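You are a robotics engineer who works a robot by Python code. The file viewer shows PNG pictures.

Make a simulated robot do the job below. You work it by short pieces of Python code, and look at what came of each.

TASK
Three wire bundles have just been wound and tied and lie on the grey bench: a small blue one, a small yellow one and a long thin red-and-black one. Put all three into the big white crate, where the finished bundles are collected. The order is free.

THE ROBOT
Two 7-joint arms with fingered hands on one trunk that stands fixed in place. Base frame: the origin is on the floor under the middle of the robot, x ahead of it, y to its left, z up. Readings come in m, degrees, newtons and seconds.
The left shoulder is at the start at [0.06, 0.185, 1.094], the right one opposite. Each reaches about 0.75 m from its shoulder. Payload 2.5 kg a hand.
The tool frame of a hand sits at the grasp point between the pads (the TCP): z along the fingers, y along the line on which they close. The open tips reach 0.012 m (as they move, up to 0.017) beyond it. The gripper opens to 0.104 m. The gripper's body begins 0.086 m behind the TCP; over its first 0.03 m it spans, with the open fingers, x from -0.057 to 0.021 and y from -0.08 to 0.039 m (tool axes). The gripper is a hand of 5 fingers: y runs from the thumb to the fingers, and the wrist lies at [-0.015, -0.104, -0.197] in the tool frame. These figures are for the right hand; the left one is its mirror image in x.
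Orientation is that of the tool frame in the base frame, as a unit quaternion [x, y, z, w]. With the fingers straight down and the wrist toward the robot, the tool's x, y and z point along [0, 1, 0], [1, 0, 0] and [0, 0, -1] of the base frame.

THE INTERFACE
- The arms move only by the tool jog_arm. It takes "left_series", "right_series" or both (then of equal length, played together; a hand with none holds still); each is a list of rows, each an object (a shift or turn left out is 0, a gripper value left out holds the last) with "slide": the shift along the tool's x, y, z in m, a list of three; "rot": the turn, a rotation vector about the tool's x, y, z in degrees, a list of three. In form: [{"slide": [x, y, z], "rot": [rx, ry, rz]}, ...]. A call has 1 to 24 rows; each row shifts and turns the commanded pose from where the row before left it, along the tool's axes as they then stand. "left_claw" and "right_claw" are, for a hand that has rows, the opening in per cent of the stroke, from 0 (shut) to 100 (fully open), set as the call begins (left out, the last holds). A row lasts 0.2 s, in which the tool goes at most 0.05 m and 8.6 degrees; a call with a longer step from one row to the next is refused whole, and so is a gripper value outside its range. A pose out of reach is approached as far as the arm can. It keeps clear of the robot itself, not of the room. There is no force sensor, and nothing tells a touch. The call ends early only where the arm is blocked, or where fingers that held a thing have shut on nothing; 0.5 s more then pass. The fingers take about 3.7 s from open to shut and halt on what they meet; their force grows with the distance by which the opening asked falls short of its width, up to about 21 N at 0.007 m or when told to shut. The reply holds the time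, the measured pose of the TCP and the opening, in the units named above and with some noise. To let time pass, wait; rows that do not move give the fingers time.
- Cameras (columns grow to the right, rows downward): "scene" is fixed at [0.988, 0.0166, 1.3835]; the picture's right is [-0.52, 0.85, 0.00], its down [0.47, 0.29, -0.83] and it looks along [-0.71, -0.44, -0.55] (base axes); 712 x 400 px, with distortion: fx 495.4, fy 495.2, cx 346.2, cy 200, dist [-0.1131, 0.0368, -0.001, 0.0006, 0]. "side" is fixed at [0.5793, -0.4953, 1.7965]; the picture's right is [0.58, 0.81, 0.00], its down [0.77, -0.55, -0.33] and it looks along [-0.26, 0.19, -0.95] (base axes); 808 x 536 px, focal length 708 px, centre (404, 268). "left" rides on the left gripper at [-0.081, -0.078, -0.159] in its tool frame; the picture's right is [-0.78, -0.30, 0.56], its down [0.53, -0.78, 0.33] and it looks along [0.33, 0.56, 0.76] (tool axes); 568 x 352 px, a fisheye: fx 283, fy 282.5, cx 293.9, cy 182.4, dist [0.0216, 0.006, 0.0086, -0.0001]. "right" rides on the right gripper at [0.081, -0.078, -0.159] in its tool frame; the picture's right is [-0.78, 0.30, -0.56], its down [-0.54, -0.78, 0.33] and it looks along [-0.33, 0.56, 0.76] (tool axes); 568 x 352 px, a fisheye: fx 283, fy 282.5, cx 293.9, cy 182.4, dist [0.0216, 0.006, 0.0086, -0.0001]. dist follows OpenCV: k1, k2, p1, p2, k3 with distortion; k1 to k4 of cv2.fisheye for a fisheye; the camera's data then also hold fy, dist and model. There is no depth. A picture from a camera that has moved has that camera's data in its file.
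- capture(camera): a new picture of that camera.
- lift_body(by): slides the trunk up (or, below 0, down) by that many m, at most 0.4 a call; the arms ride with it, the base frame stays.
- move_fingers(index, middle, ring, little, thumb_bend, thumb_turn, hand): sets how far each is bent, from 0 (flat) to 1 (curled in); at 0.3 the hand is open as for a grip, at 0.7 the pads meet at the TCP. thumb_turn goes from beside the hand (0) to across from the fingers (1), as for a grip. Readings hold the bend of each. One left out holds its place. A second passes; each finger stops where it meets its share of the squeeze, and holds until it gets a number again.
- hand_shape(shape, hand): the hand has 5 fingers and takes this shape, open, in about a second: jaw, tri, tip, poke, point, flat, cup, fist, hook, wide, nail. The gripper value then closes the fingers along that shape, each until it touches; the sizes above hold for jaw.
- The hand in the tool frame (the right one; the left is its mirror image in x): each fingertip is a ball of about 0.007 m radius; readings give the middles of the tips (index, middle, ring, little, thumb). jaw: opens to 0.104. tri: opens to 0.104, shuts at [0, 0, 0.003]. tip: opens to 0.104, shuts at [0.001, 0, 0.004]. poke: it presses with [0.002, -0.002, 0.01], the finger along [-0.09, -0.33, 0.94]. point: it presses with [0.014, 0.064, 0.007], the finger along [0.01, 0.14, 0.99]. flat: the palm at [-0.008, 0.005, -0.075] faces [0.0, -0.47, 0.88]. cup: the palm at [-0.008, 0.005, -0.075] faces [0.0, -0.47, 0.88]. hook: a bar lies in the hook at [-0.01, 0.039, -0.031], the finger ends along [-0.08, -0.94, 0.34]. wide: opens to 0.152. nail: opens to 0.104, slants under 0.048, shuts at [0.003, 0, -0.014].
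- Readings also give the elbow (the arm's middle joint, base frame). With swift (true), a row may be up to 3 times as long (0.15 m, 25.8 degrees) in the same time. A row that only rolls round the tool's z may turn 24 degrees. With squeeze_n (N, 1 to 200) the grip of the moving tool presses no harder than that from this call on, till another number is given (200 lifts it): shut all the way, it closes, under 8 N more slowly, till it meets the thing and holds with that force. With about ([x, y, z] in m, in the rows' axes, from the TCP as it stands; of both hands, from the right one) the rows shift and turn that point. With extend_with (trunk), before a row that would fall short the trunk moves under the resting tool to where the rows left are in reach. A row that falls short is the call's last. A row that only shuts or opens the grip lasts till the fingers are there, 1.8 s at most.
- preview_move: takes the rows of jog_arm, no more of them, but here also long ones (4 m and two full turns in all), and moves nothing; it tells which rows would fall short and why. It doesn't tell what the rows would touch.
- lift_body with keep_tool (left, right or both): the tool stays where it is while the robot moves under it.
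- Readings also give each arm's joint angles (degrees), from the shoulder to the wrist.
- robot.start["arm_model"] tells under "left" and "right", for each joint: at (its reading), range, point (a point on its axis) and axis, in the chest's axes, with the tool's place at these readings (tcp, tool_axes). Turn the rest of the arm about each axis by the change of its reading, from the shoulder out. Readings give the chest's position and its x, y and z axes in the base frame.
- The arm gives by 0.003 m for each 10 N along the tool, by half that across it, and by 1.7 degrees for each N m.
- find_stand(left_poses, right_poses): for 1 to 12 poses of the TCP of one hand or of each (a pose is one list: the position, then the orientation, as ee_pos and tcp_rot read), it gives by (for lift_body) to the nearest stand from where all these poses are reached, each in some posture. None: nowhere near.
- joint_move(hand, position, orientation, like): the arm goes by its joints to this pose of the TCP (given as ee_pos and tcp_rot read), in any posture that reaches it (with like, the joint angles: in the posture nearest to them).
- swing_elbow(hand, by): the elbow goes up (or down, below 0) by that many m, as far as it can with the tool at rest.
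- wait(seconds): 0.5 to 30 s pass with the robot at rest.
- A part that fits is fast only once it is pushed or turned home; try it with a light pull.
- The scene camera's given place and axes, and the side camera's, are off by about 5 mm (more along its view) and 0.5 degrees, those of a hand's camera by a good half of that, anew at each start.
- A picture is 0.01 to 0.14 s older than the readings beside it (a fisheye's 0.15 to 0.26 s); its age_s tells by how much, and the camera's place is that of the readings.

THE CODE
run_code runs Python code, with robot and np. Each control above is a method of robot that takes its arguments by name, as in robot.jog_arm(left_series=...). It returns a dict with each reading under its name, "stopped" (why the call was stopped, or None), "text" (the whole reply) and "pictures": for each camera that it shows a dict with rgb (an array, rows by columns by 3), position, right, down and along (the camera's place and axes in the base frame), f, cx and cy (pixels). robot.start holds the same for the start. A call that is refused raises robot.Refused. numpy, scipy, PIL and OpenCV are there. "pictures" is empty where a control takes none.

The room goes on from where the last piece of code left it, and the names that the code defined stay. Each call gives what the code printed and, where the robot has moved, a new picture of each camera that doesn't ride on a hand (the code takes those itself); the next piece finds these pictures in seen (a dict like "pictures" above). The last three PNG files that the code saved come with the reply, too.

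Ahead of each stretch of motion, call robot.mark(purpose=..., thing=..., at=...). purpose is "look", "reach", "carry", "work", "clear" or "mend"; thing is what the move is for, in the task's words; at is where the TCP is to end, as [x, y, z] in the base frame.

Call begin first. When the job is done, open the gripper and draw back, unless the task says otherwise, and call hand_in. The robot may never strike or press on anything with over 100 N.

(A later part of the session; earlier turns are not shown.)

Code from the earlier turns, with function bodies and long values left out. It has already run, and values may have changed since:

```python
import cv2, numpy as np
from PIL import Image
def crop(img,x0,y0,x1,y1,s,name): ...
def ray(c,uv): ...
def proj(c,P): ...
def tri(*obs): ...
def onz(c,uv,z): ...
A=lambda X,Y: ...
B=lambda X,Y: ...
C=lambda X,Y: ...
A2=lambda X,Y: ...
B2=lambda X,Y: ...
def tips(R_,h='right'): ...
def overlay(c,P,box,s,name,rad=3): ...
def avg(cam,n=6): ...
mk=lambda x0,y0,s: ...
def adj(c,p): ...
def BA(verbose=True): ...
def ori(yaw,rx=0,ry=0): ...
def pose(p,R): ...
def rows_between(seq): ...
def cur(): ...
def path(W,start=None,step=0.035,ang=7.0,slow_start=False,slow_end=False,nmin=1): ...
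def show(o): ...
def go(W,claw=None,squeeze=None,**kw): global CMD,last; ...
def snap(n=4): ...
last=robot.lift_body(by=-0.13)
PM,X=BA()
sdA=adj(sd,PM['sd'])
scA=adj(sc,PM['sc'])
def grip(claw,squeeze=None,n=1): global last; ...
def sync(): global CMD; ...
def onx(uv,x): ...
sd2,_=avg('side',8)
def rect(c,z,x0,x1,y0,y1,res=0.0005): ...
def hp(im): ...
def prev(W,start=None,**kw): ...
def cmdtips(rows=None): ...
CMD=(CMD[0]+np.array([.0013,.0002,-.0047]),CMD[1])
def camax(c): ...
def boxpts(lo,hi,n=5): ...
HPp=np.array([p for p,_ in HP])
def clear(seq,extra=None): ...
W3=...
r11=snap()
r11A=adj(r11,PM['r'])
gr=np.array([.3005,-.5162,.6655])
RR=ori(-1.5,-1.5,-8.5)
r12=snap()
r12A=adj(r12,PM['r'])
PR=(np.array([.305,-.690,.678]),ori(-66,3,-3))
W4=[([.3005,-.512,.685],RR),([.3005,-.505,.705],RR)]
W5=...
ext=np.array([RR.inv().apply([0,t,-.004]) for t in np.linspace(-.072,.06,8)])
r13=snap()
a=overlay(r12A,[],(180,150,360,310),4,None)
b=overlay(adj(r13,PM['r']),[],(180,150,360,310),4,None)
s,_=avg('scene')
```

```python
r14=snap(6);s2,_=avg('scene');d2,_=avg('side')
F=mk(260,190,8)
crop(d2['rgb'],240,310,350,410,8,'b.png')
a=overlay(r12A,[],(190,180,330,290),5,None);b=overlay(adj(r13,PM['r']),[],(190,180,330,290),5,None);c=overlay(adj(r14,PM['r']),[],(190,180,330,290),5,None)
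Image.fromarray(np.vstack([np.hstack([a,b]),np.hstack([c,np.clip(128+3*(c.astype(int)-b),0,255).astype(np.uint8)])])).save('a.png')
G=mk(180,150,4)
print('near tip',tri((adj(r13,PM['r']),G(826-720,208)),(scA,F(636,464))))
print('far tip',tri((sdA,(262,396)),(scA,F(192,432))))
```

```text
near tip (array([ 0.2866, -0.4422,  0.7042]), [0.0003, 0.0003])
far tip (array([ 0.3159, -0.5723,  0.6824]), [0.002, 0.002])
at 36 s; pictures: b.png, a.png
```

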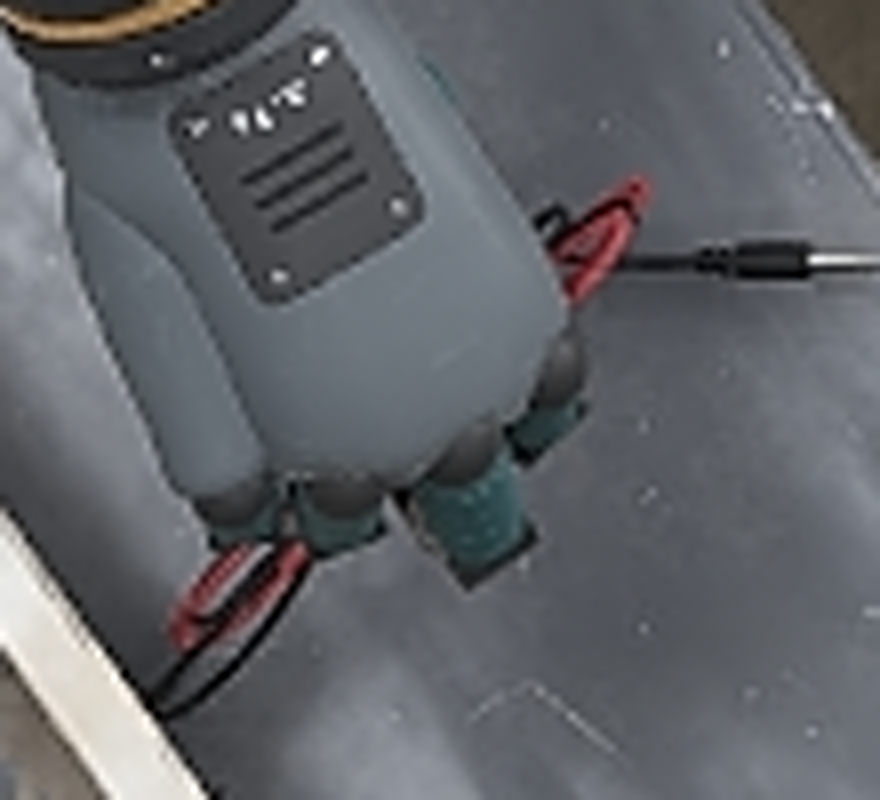

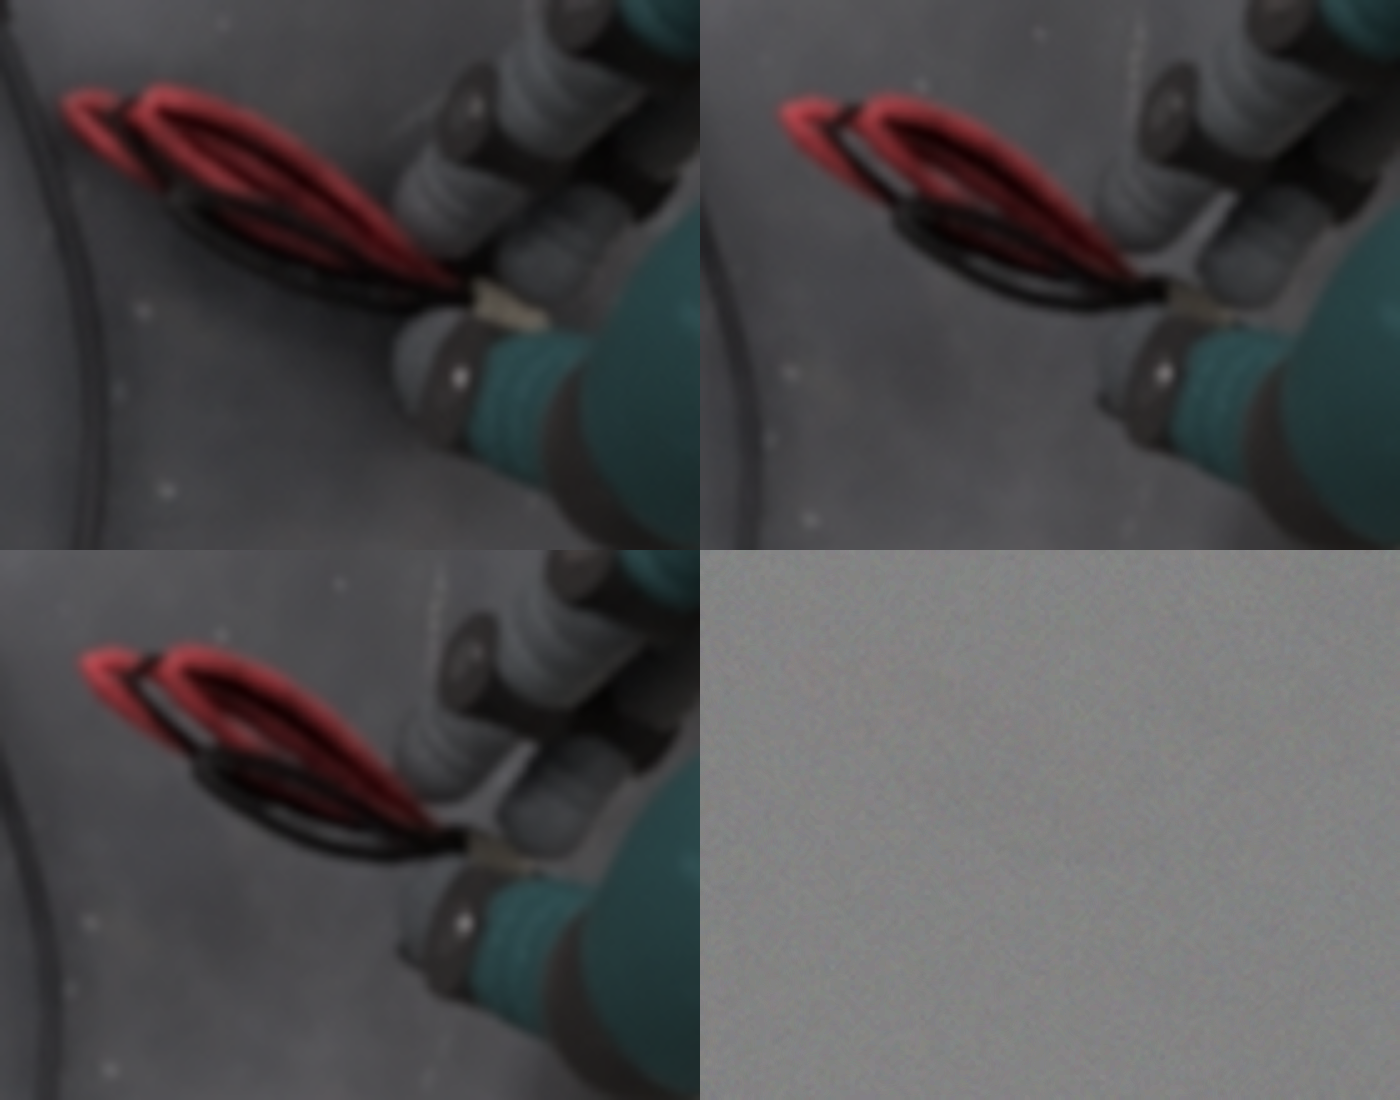

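```python
last=robot.wait(seconds=1.0);show(last)
r15=snap(6)
b=overlay(adj(r14,PM['r']),[],(190,180,330,290),5,None);c=overlay(adj(r15,PM['r']),[],(190,180,330,290),5,None)
s3,_=avg('scene');e=overlay(s3,[],(275,210,345,265),10,None)
Image.fromarray(np.vstack([np.hstack([b,c]),np.hstack([e,np.clip(128+3*(c.astype(int)-b),0,255).astype(np.uint8)])])).save('a.png')
```

```text
stopped None t 37.0
  right_ee_pos [0.2988, -0.5032, 0.7033]
  right_tcp_rot [0.714, 0.696, -0.046, 0.059]
  right_gripper_width 0.0019
  right_bend [0.69, 0.7, 0.99, 0.99, 0.69, 1.0]
  right_fingertips [[0.0086, 0.007, 0.0048], [-0.0083, 0.0071, 0.0041], [-0.0255, -0.0053, -0.0605], [-0.0365, -0.0071, -0.0661], [-0.0007, -0.0131, 0.004]]
  right_joint angles [59.2, 117.5, -87.5, 110.5, 88.2, -23.0, -4.1]
  right_elbow [-0.0301, -0.4374, 1.0191]
  chest position [0.0024, -0.0022, 0.9631]
  cmd [ 0.3005 -0.505   0.705 ] rot err [0.01 0.34 0.01]
  tips base [[0.3061, -0.4956, 0.6974], [0.3057, -0.5122, 0.7006], [0.2918, -0.5193, 0.7668], [0.2896, -0.5293, 0.7739], [0.2858, -0.5042, 0.6992]]
at 37 s; pictures: scene, side, a.png
```

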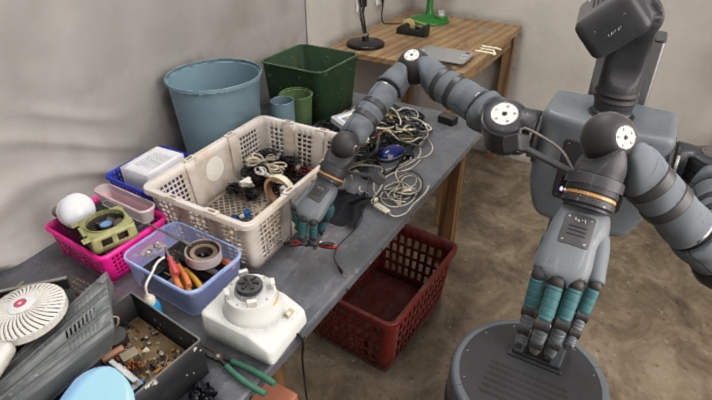

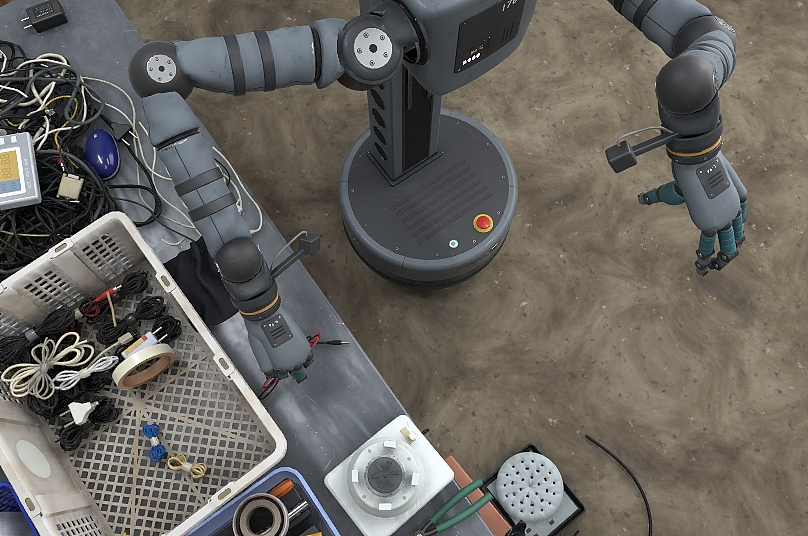

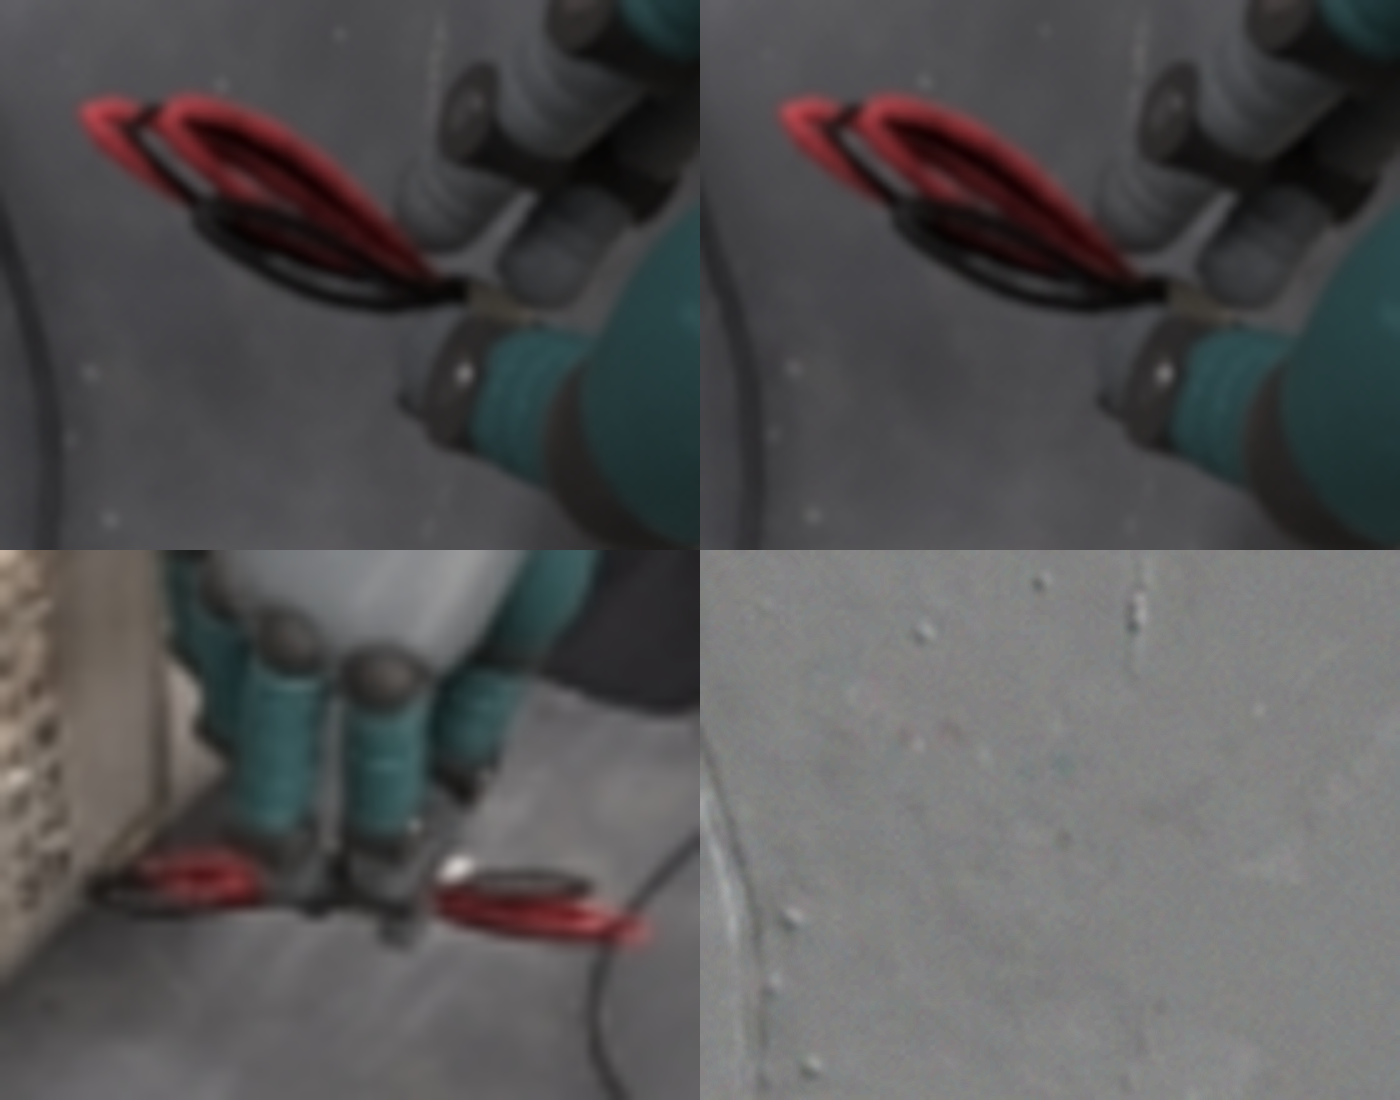

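```python
p,Rr=cur()
e0=Rr.inv().apply(np.array([.2866,-.4422,.7042])-p);e1=Rr.inv().apply(np.array([.318,-.574,.682])-p)
ext=np.array([e0+(e1-e0)*t for t in np.linspace(0,1,12)])
lob=np.array([onz(sdA,uv,.669) for uv in [(150,430),(157,453),(175,463),(198,471)]]);print(lob)
for P_,o_ in [([.305,-.685,.682],(-72,6,-8)),([.305,-.68,.682],(-70,8,-8)),([.31,-.675,.682],(-66,8,-8)),([.305,-.675,.683],(-66,8,-7))]:
    R_=ori(*o_);Q=P_+R_.apply(ext)
    print(P_,o_,clear([(np.array(P_),R_)],ext),Q[0].round(3),Q[-1].round(3),np.linalg.norm(Q[:,None,:2]-lob[None,:,:2],axis=2).min(0).round(3),'minx',(P_+R_.apply(HPp))[(P_+R_.apply(HPp))[:,2]<.78][:,0].min().round(3))
```

```text
[[ 0.2548 -0.7414  0.669 ]
 [ 0.2916 -0.7496  0.669 ]
 [ 0.3207 -0.7345  0.669 ]
 [ 0.3514 -0.7118  0.669 ]]
[0.305, -0.685, 0.682] (-72, 6, -8) [0.018] [ 0.359 -0.654  0.685] [ 0.244 -0.723  0.658] [0.021 0.047 0.049 0.046] minx 0.248
[0.305, -0.68, 0.682] (-70, 8, -8) [0.016] [ 0.358 -0.647  0.686] [ 0.245 -0.72   0.657] [0.024 0.051 0.054 0.051] minx 0.248
[0.31, -0.675, 0.682] (-66, 8, -8) [0.01] [ 0.36  -0.639  0.686] [ 0.252 -0.719  0.657] [0.023 0.048 0.053 0.053] minx 0.254
[0.305, -0.675, 0.683] (-66, 8, -7) [0.011] [ 0.355 -0.639  0.688] [ 0.248 -0.718  0.657] [0.024 0.051 0.056 0.056] minx 0.248
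at 37 s; pictures: none, as the robot has not moved
```

```python
PR=(np.array([.307,-.688,.6835]),ori(-75,6,-8))
W5=[([.3005,-.472,.775],ori(-5,-1.5,-8.5)),([.301,-.49,.852],ori(-22,0,-8.5)),([.304,-.59,.872],ori(-50,3,-8)),([.307,-.685,.825],ori(-71,6,-8)),([.307,-.691,.745],PR[1]),PR]
kw=dict(slow_start=True,slow_end=True,step=.032)
cl=clear(path(W5,**kw),ext);print(cl);prev(W5,**kw)
assert min(cl[1:])>0.01
robot.mark(purpose='carry',thing='long thin red-and-black wire bundle',at=PR[0].tolist())
go(W5,**kw)
r16=snap()
crop(r16['rgb'],0,0,568,352,2.5,'a.png')
```

```text
[0.01, 0.015, 0.022, 0.032, 0.031, 0.014, 0.008, 0.017, 0.023, 0.03, 0.038, 0.046, 0.049, 0.045, 0.053, 0.048, 0.043, 0.04, 0.031, 0.026, 0.024, 0.022]
21 every row is in reach
  wrist dist [0.335, 0.329, 0.319, 0.304, 0.293, 0.293, 0.297, 0.304, 0.317, 0.337, 0.361, 0.387, 0.414, 0.441, 0.467, 0.481, 0.482, 0.483, 0.484, 0.485, 0.486, 0.487]
Traceback (most recent call last):
  File "code28", line 6, in <module>
    assert min(cl[1:])>0.01
           ^^^^^^^^^^^^^^^^
AssertionError
at 37 s; pictures: scene, side
```

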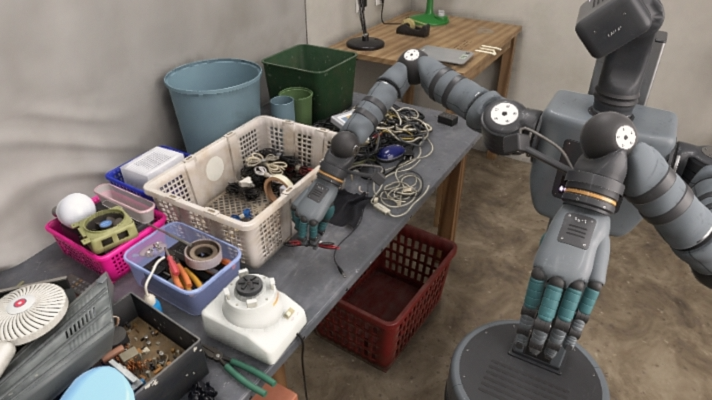

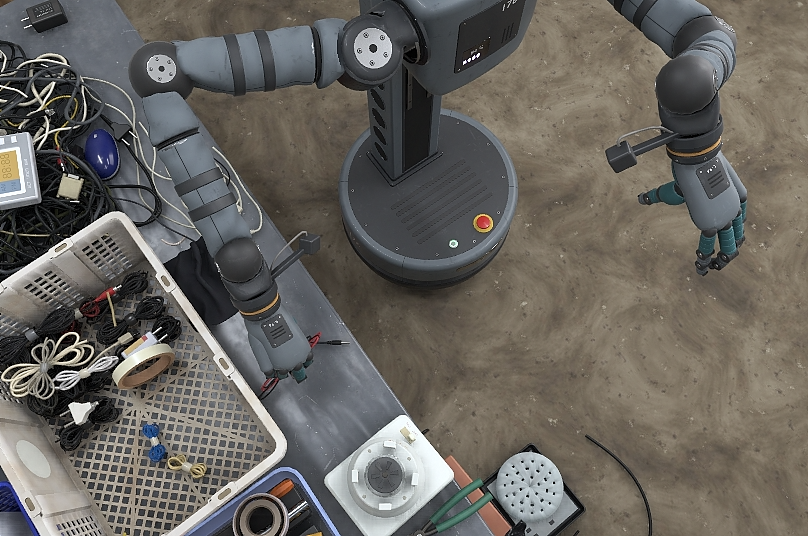

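```python
W5[0]=([.3005,-.463,.79],ori(-9,-1.5,-8.5));W5[1]=([.301,-.482,.856],ori(-25,0,-8.5))
cl=clear(path(W5,**kw),ext);print(cl);prev(W5,**kw)
assert min(cl[1:])>0.012
assert 'every row is in reach' in robot.preview_move(right_series=rows_between(path(W5,**kw)))['text']
robot.mark(purpose='carry',thing='long thin red-and-black wire bundle',at=PR[0].tolist())
go(W5,**kw)
r16=snap()
crop(r16['rgb'],0,0,568,352,2.5,'a.png')
```

```text
[0.01, 0.015, 0.023, 0.035, 0.038, 0.025, 0.019, 0.023, 0.025, 0.03, 0.038, 0.046, 0.049, 0.045, 0.053, 0.048, 0.043, 0.039, 0.031, 0.026, 0.024, 0.022]
21 every row is in reach
  wrist dist [0.335, 0.329, 0.318, 0.3, 0.285, 0.28, 0.285, 0.294, 0.308, 0.332, 0.359, 0.387, 0.415, 0.442, 0.467, 0.481, 0.482, 0.483, 0.484, 0.485, 0.486, 0.487]
21 rows
stopped stopped in row 9 (right hand): the held thing left the tool; the commanded pose is now the measured one t 39.0
  right_ee_pos [0.3023, -0.4954, 0.8602]
  right_tcp_rot [0.862, 0.502, -0.064, 0.03]
  right_gripper_width 0.0
  right_bend [0.7, 0.71, 0.96, 0.98, 0.7, 1.0]
  right_fingertips [[0.0084, 0.0028, 0.0038], [-0.0084, 0.003, 0.0043], [-0.0237, -0.0064, -0.0567], [-0.0357, -0.0081, -0.0637], [-0.0004, -0.0069, 0.003]]
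  right_joint angles [55.1, 121.5, -49.1, 117.2, 83.1, -64.2, 35.1]
  right_elbow [-0.0385, -0.425, 1.0477]
  chest position [0.0027, -0.0029, 0.9647]
  cmd [ 0.307  -0.688   0.6835] rot err [-4.32 -3.25 45.77]
  tips base [[0.3085, -0.49, 0.8552], [0.3005, -0.5046, 0.8571], [0.2897, -0.5061, 0.9197], [0.283, -0.5148, 0.9284], [0.2959, -0.4927, 0.8574]]
at 39 s; pictures: scene, side, a.png
```

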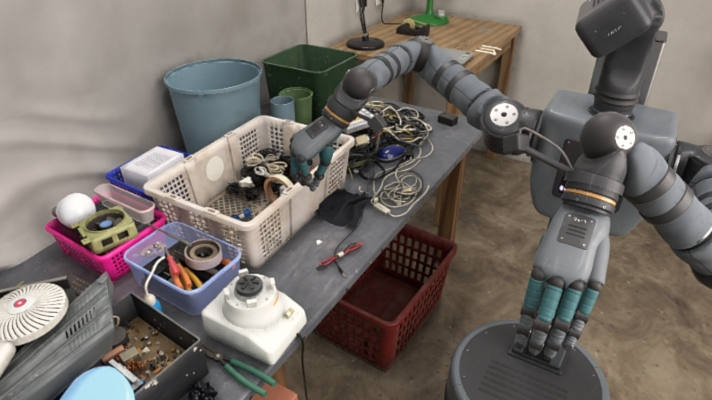

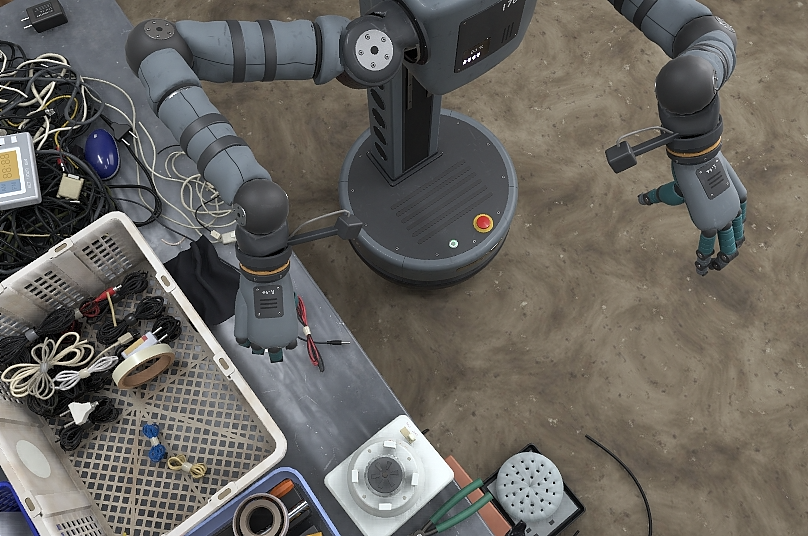

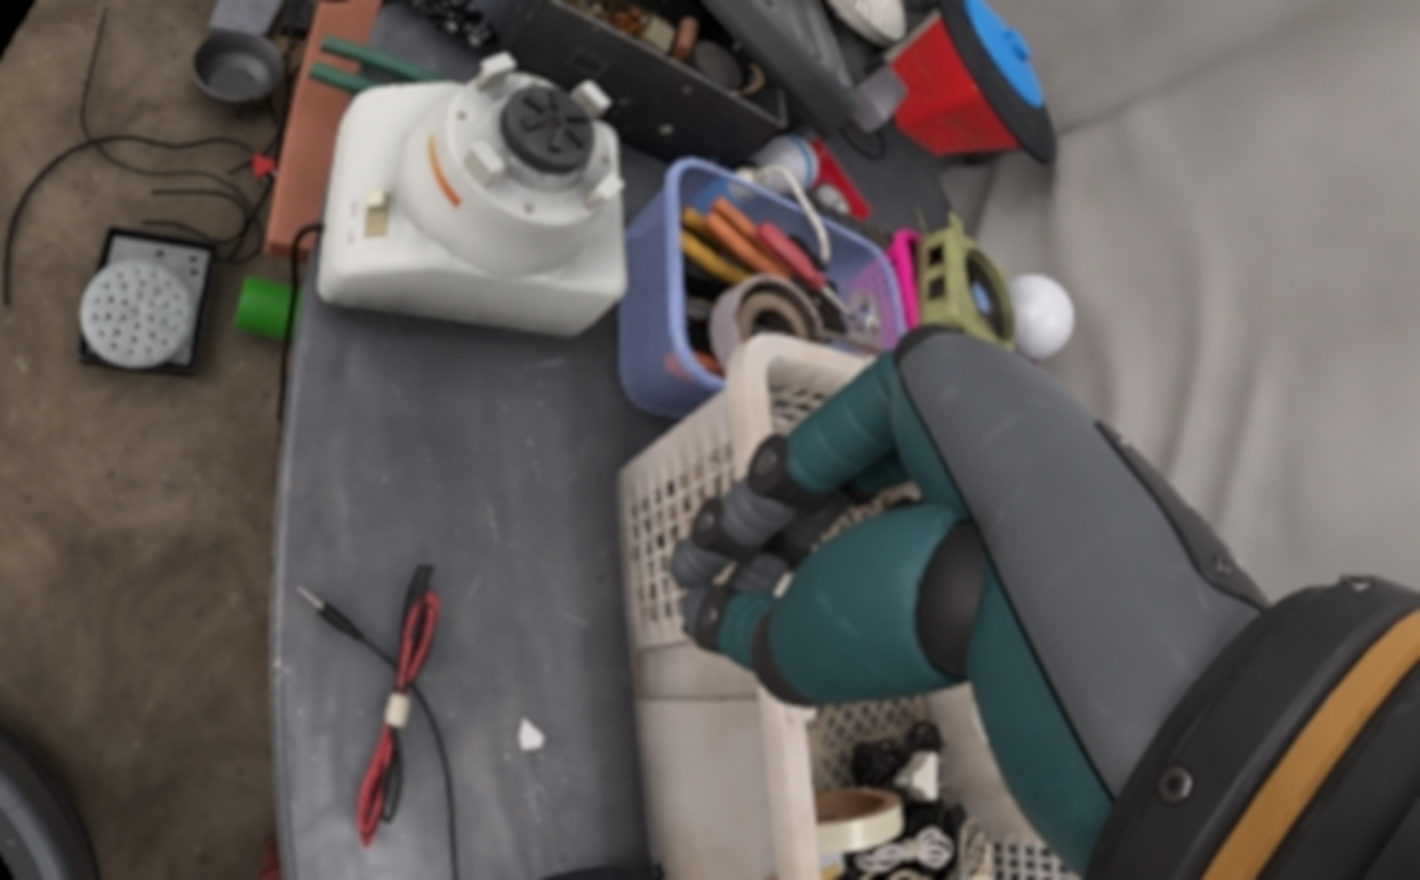

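```python
sync()
r16=snap(8);r16A=adj(r16,PM['r']);s4,_=avg('scene',8);d4,_=avg('side',8);s4A=adj(s4,PM['sc']);d4A=adj(d4,PM['sd'])
def grid(im,x0,y1,res):
    im=im.copy()
    for x in np.arange(np.ceil(x0/.02)*.02,x0+im.shape[1]*res,.02):
        u=int(round((x-x0)/res));cv2.line(im,(u,0),(u,8),(255,255,0),1);cv2.putText(im,'%.2f'%x,(u-14,20),0,.35,(255,255,0),1)
    for y in np.arange(np.floor(y1/.02)*.02,y1-im.shape[0]*res,-.02):
        v=int(round((y1-y)/res));cv2.line(im,(0,v),(8,v),(255,255,0),1);cv2.putText(im,'%.2f'%y,(10,v+4),0,.35,(255,255,0),1)
    return im
ims=[grid(rect(c,z,.18,.35,-.51,-.39,.00025),.18,-.39,.00025) for c,z in [(r16A,.661),(d4A,.661),(s4A,.661),(adj(sd2,PM['sd']),.661)]]
Image.fromarray(np.vstack([np.hstack(ims[:2]),np.hstack(ims[2:])])).save('a.png')
crop(r16['rgb'],105,215,225,345,8,'b.png')
```

```text
at 39 s; pictures: a.png, b.png
```

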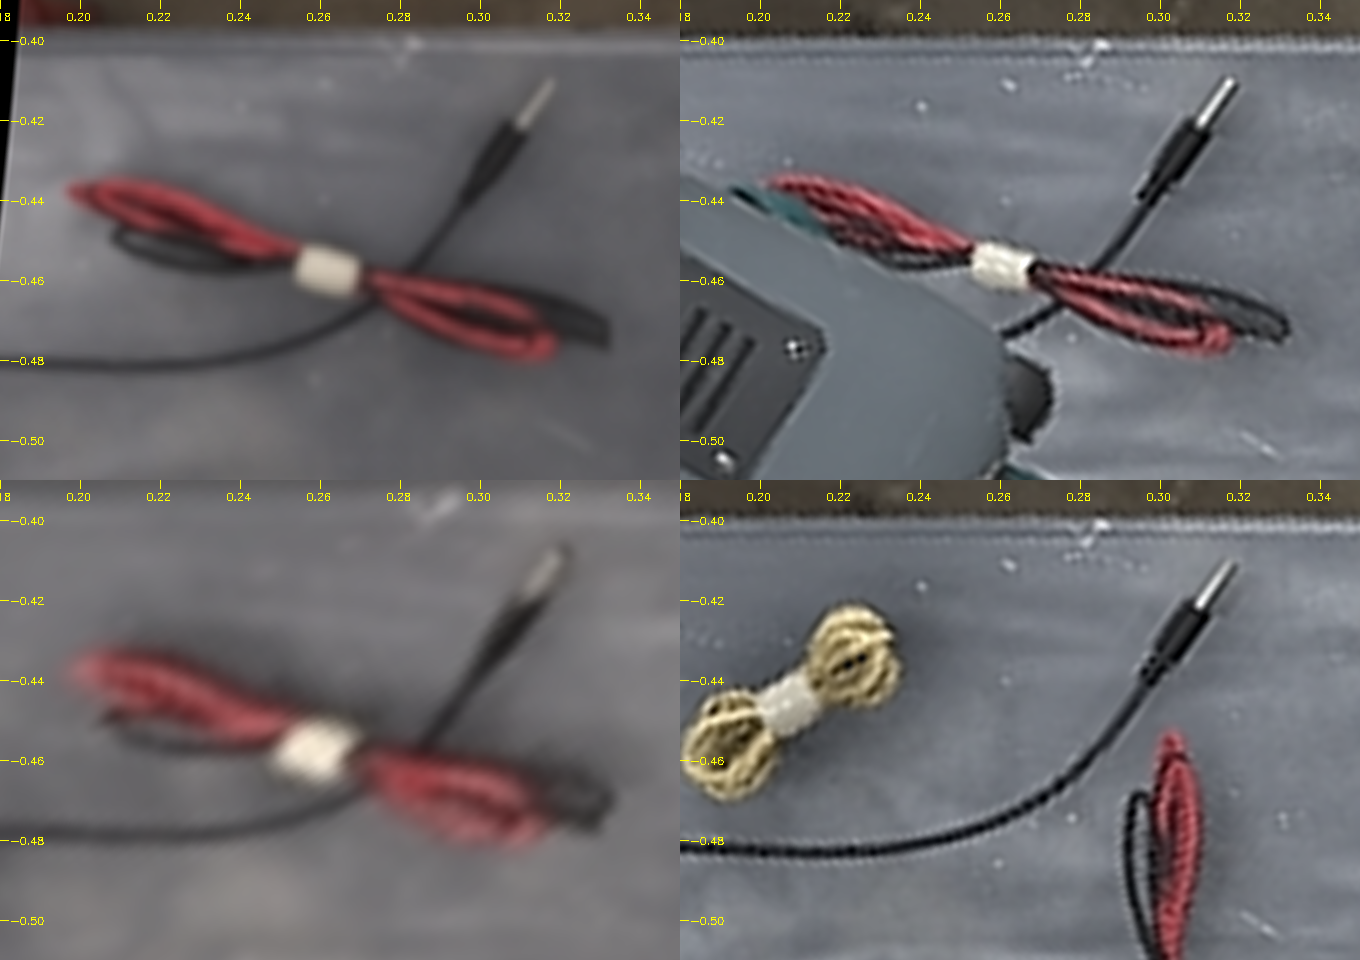

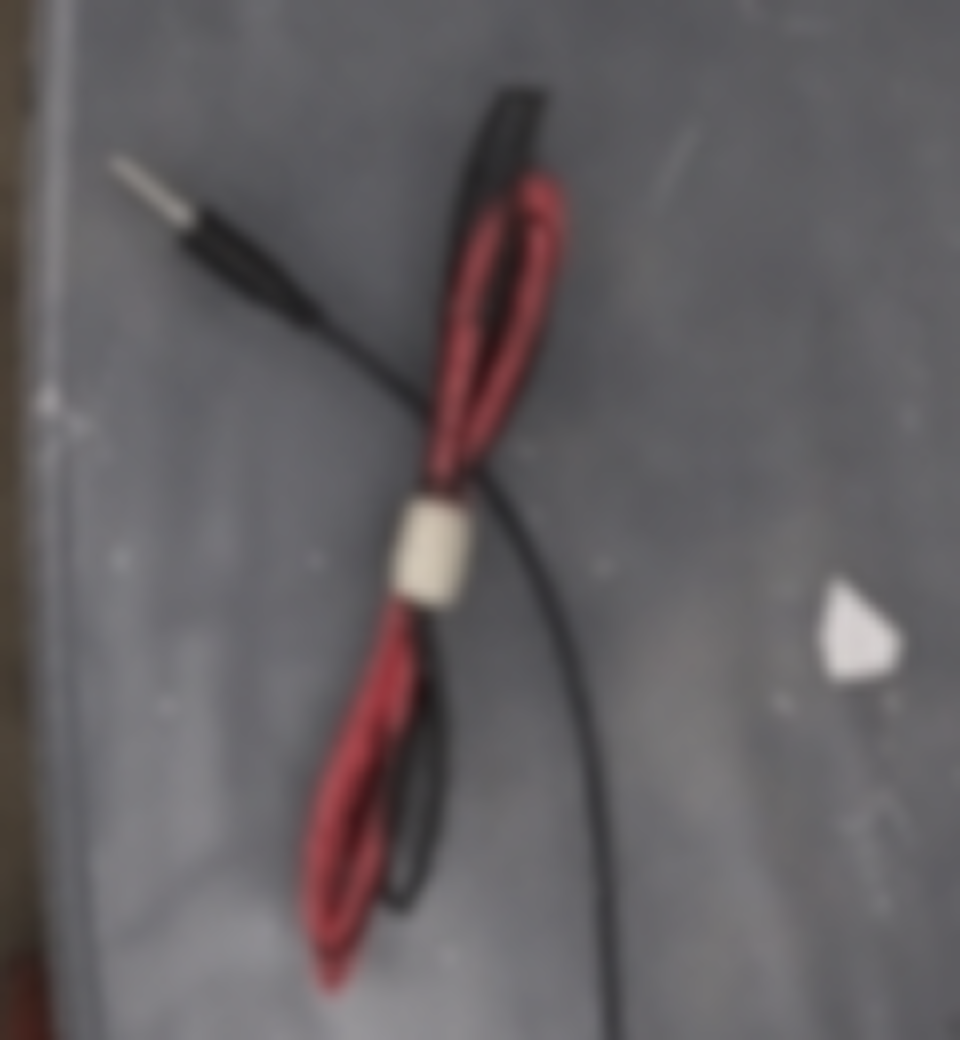

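```python
RN=ori(-106)
gn=np.array([.2592,-.4562,.65])
W6=[([.275,-.465,.78],ori(-72,0,-3)),(gn-RN.apply([.003,0,0])+[0,0,.04],RN)]
print(clear(path(W6,slow_end=True,nmin=14)));prev(W6+[(gn,RN)],slow_end=True,nmin=14)
assert 'every row is in reach' in robot.preview_move(right_series=rows_between(path(W6+[(gn,RN)],slow_end=True,nmin=14)))['text']
robot.mark(purpose='mend',thing='long thin red-and-black wire bundle',at=gn.tolist())
last=robot.hand_shape(shape='nail',hand='right');show(last)
go(W6,claw=18,squeeze=20,slow_end=True,nmin=15)
r17=snap();r17A=adj(r17,PM['r'])
overlay(r17A,np.vstack([tips(last),[.261,-.4567,.662]]),(180,140,380,320),6,'a.png',2)
s5,_=avg('scene',8);s5A=adj(s5,PM['sc'])
overlay(s5A,tips(last),(295,190,385,280),10,'b.png',2);
```

```text
[0.057, 0.052, 0.049, 0.049, 0.042, 0.037, 0.037, 0.041, 0.048, 0.056, 0.062, 0.062, 0.062, 0.062, 0.062]
14 every row is in reach
  wrist dist [0.309, 0.295, 0.283, 0.273, 0.264, 0.258, 0.254, 0.254, 0.255, 0.259, 0.266, 0.275, 0.284, 0.29, 0.295]
stopped None t 39.9
  right_ee_pos [0.3022, -0.4952, 0.86]
  right_tcp_rot [0.861, 0.503, -0.064, 0.031]
  right_gripper_width 0.0917
  right_bend [0.33, 0.92, 0.96, 0.96, 0.34, 0.98]
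  right_fingertips [[0.002, 0.0552, 0.003], [-0.009, -0.0045, -0.0458], [-0.0246, -0.0074, -0.0564], [-0.0373, -0.0093, -0.0618], [-0.0008, -0.055, 0.0029]]
  right_joint angles [55.1, 121.6, -49.2, 117.3, 83.0, -64.1, 35.1]
  right_elbow [-0.0385, -0.425, 1.0477]
  chest position [0.0027, -0.0028, 0.9647]
  cmd [ 0.3023 -0.4954  0.8602] rot err [-0.09 -0.05  0.16]
  tips base [[0.351, -0.521, 0.8561], [0.2975, -0.4954, 0.9067], [0.2883, -0.5061, 0.9194], [0.2809, -0.5155, 0.9266], [0.2537, -0.4692, 0.8578]]
15 rows
stopped None t 44.1
  right_ee_pos [0.2556, -0.4563, 0.6901]
  right_tcp_rot [0.99, -0.138, -0.002, -0.001]
  right_gripper_width 0.0178
  right_bend [0.72, 0.93, 0.95, 0.96, 0.5, 1.0]
  right_fingertips [[0.0027, 0.0172, -0.0127], [-0.0088, -0.0037, -0.047], [-0.0254, -0.0066, -0.0547], [-0.037, -0.0076, -0.0617], [0.0019, -0.0178, -0.0151]]
  right_joint angles [38.3, 97.7, -61.1, 125.7, 57.2, -96.5, 140.6]
  right_elbow [0.0542, -0.4578, 0.9885]
  chest position [0.0029, -0.0027, 0.9647]
  cmd [ 0.2563 -0.4554  0.69  ] rot err [0.15 0.21 0.13]
  tips base [[0.2535, -0.4736, 0.7028], [0.2483, -0.4505, 0.7371], [0.2332, -0.4431, 0.7449], [0.2223, -0.439, 0.752], [0.2624, -0.4397, 0.7052]]
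at 44 s; pictures: scene, side, a.png, b.png
```

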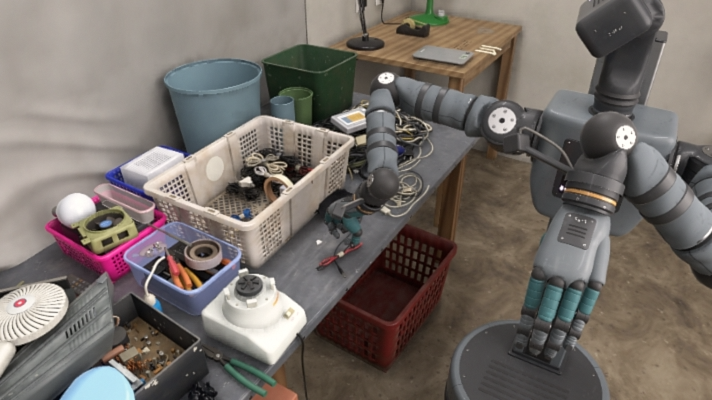

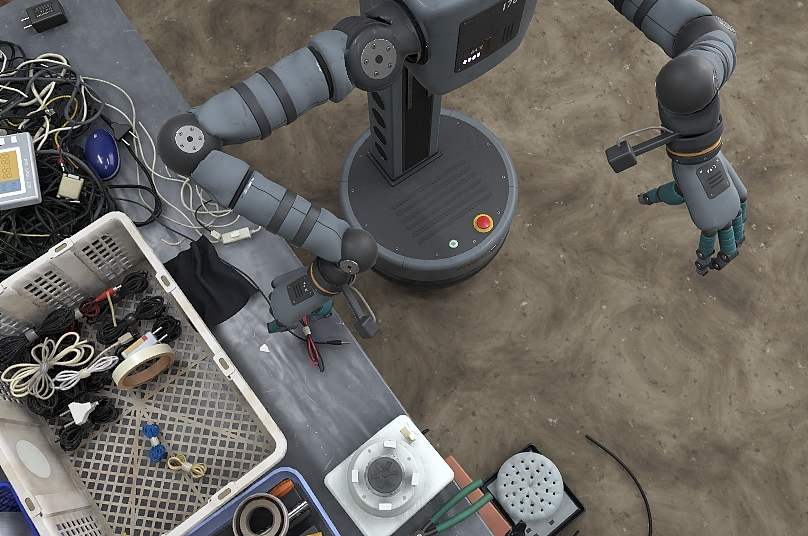

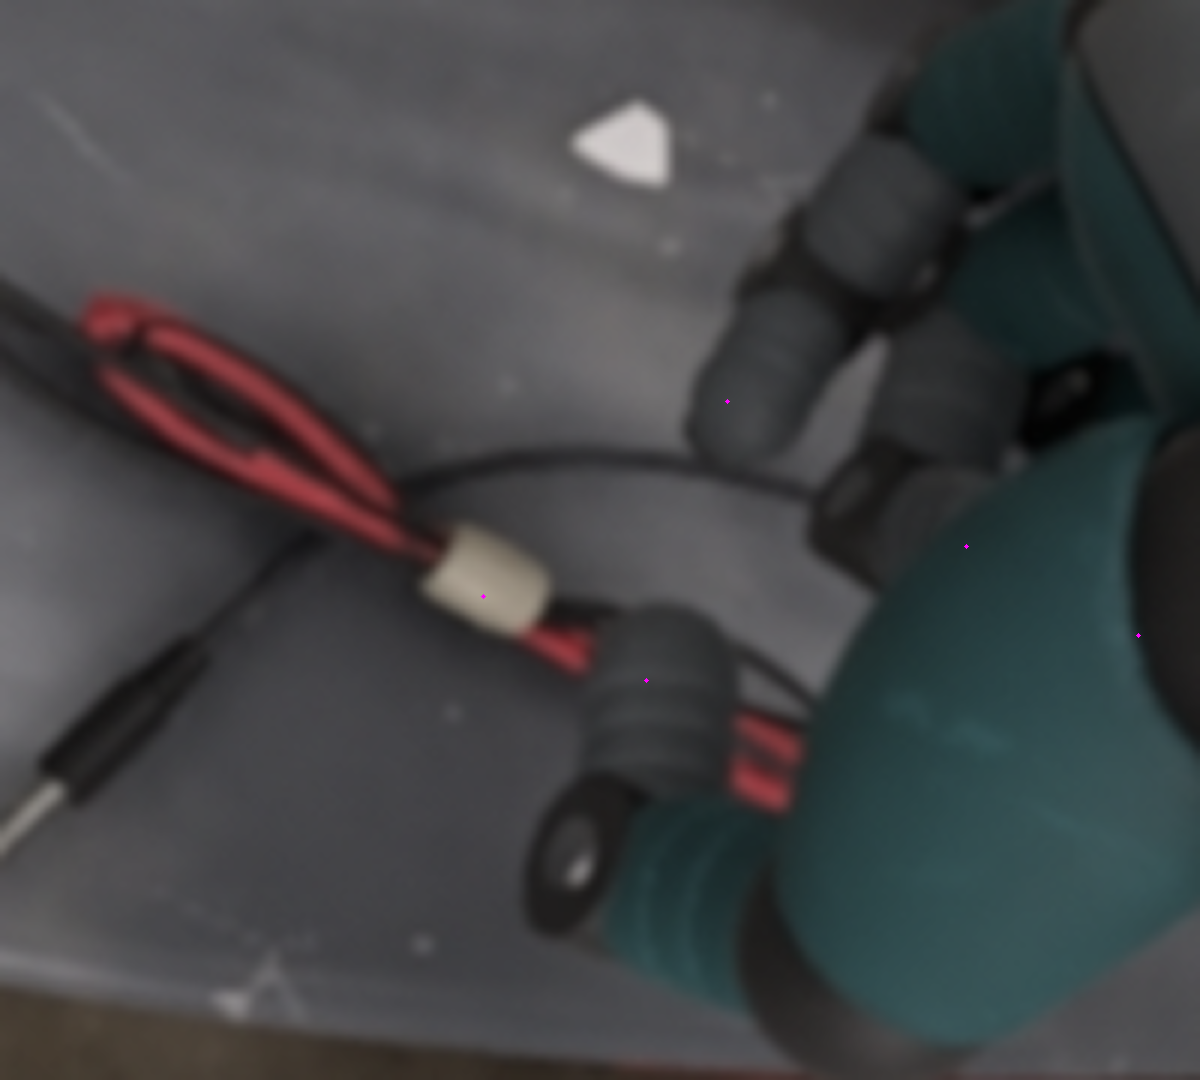

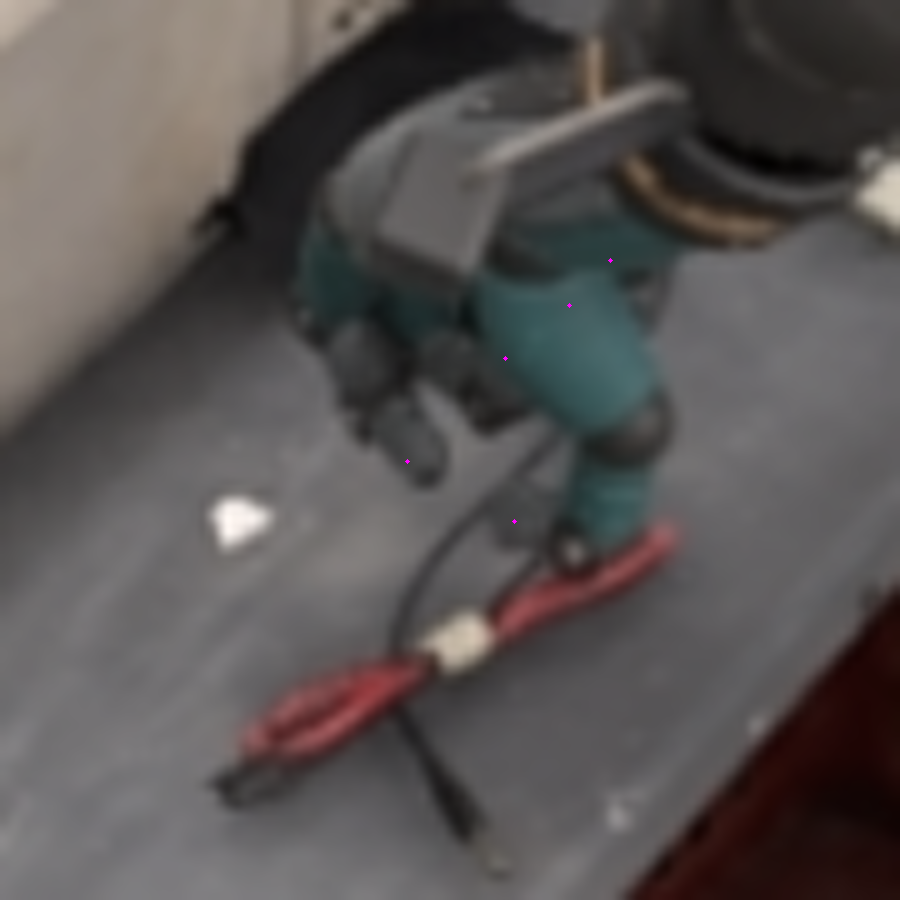

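```python
print(tri((r17A,mk(180,140,6)(487,581)),(s5A,mk(295,190,10)(459,642))))
g=CMD[0]+RN.apply([.0015,.0003,0]);g[2]=.6485
go([(g,RN)],slow_end=True,step=.012)
r18=snap();r18A=adj(r18,PM['r'])
a=overlay(r17A,[],(230,150,350,310),6,None);b=overlay(r18A,[],(230,150,350,310),6,None)
Image.fromarray(np.hstack([a,b])).save('a.png')
s5,_=avg('scene',8);s5A=adj(s5,PM['sc'])
overlay(s5A,tips(last),(295,195,385,285),10,'b.png',2);
```

```text
(array([ 0.2593, -0.4583,  0.6604]), [0.0011, 0.0011])
4 rows
stopped None t 45.4
  right_ee_pos [0.2563, -0.4584, 0.6486]
  right_tcp_rot [0.99, -0.138, -0.002, -0.001]
  right_gripper_width 0.0178
  right_bend [0.72, 0.93, 0.95, 0.96, 0.5, 1.0]
  right_fingertips [[0.0027, 0.0172, -0.0127], [-0.0088, -0.0037, -0.047], [-0.0254, -0.0066, -0.0547], [-0.037, -0.0076, -0.0617], [0.0019, -0.0178, -0.0151]]
  right_joint angles [34.4, 93.3, -64.6, 121.4, 51.9, -92.2, 143.5]
  right_elbow [0.0687, -0.4582, 0.9674]
  chest position [0.003, -0.0027, 0.9647]
  cmd [ 0.2577 -0.4561  0.6485] rot err [0.15 0.21 0.13]
  tips base [[0.2542, -0.4757, 0.6613], [0.249, -0.4526, 0.6956], [0.2339, -0.4452, 0.7034], [0.223, -0.4411, 0.7105], [0.2631, -0.4418, 0.6637]]
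at 45 s; pictures: scene, side, a.png, b.png
```

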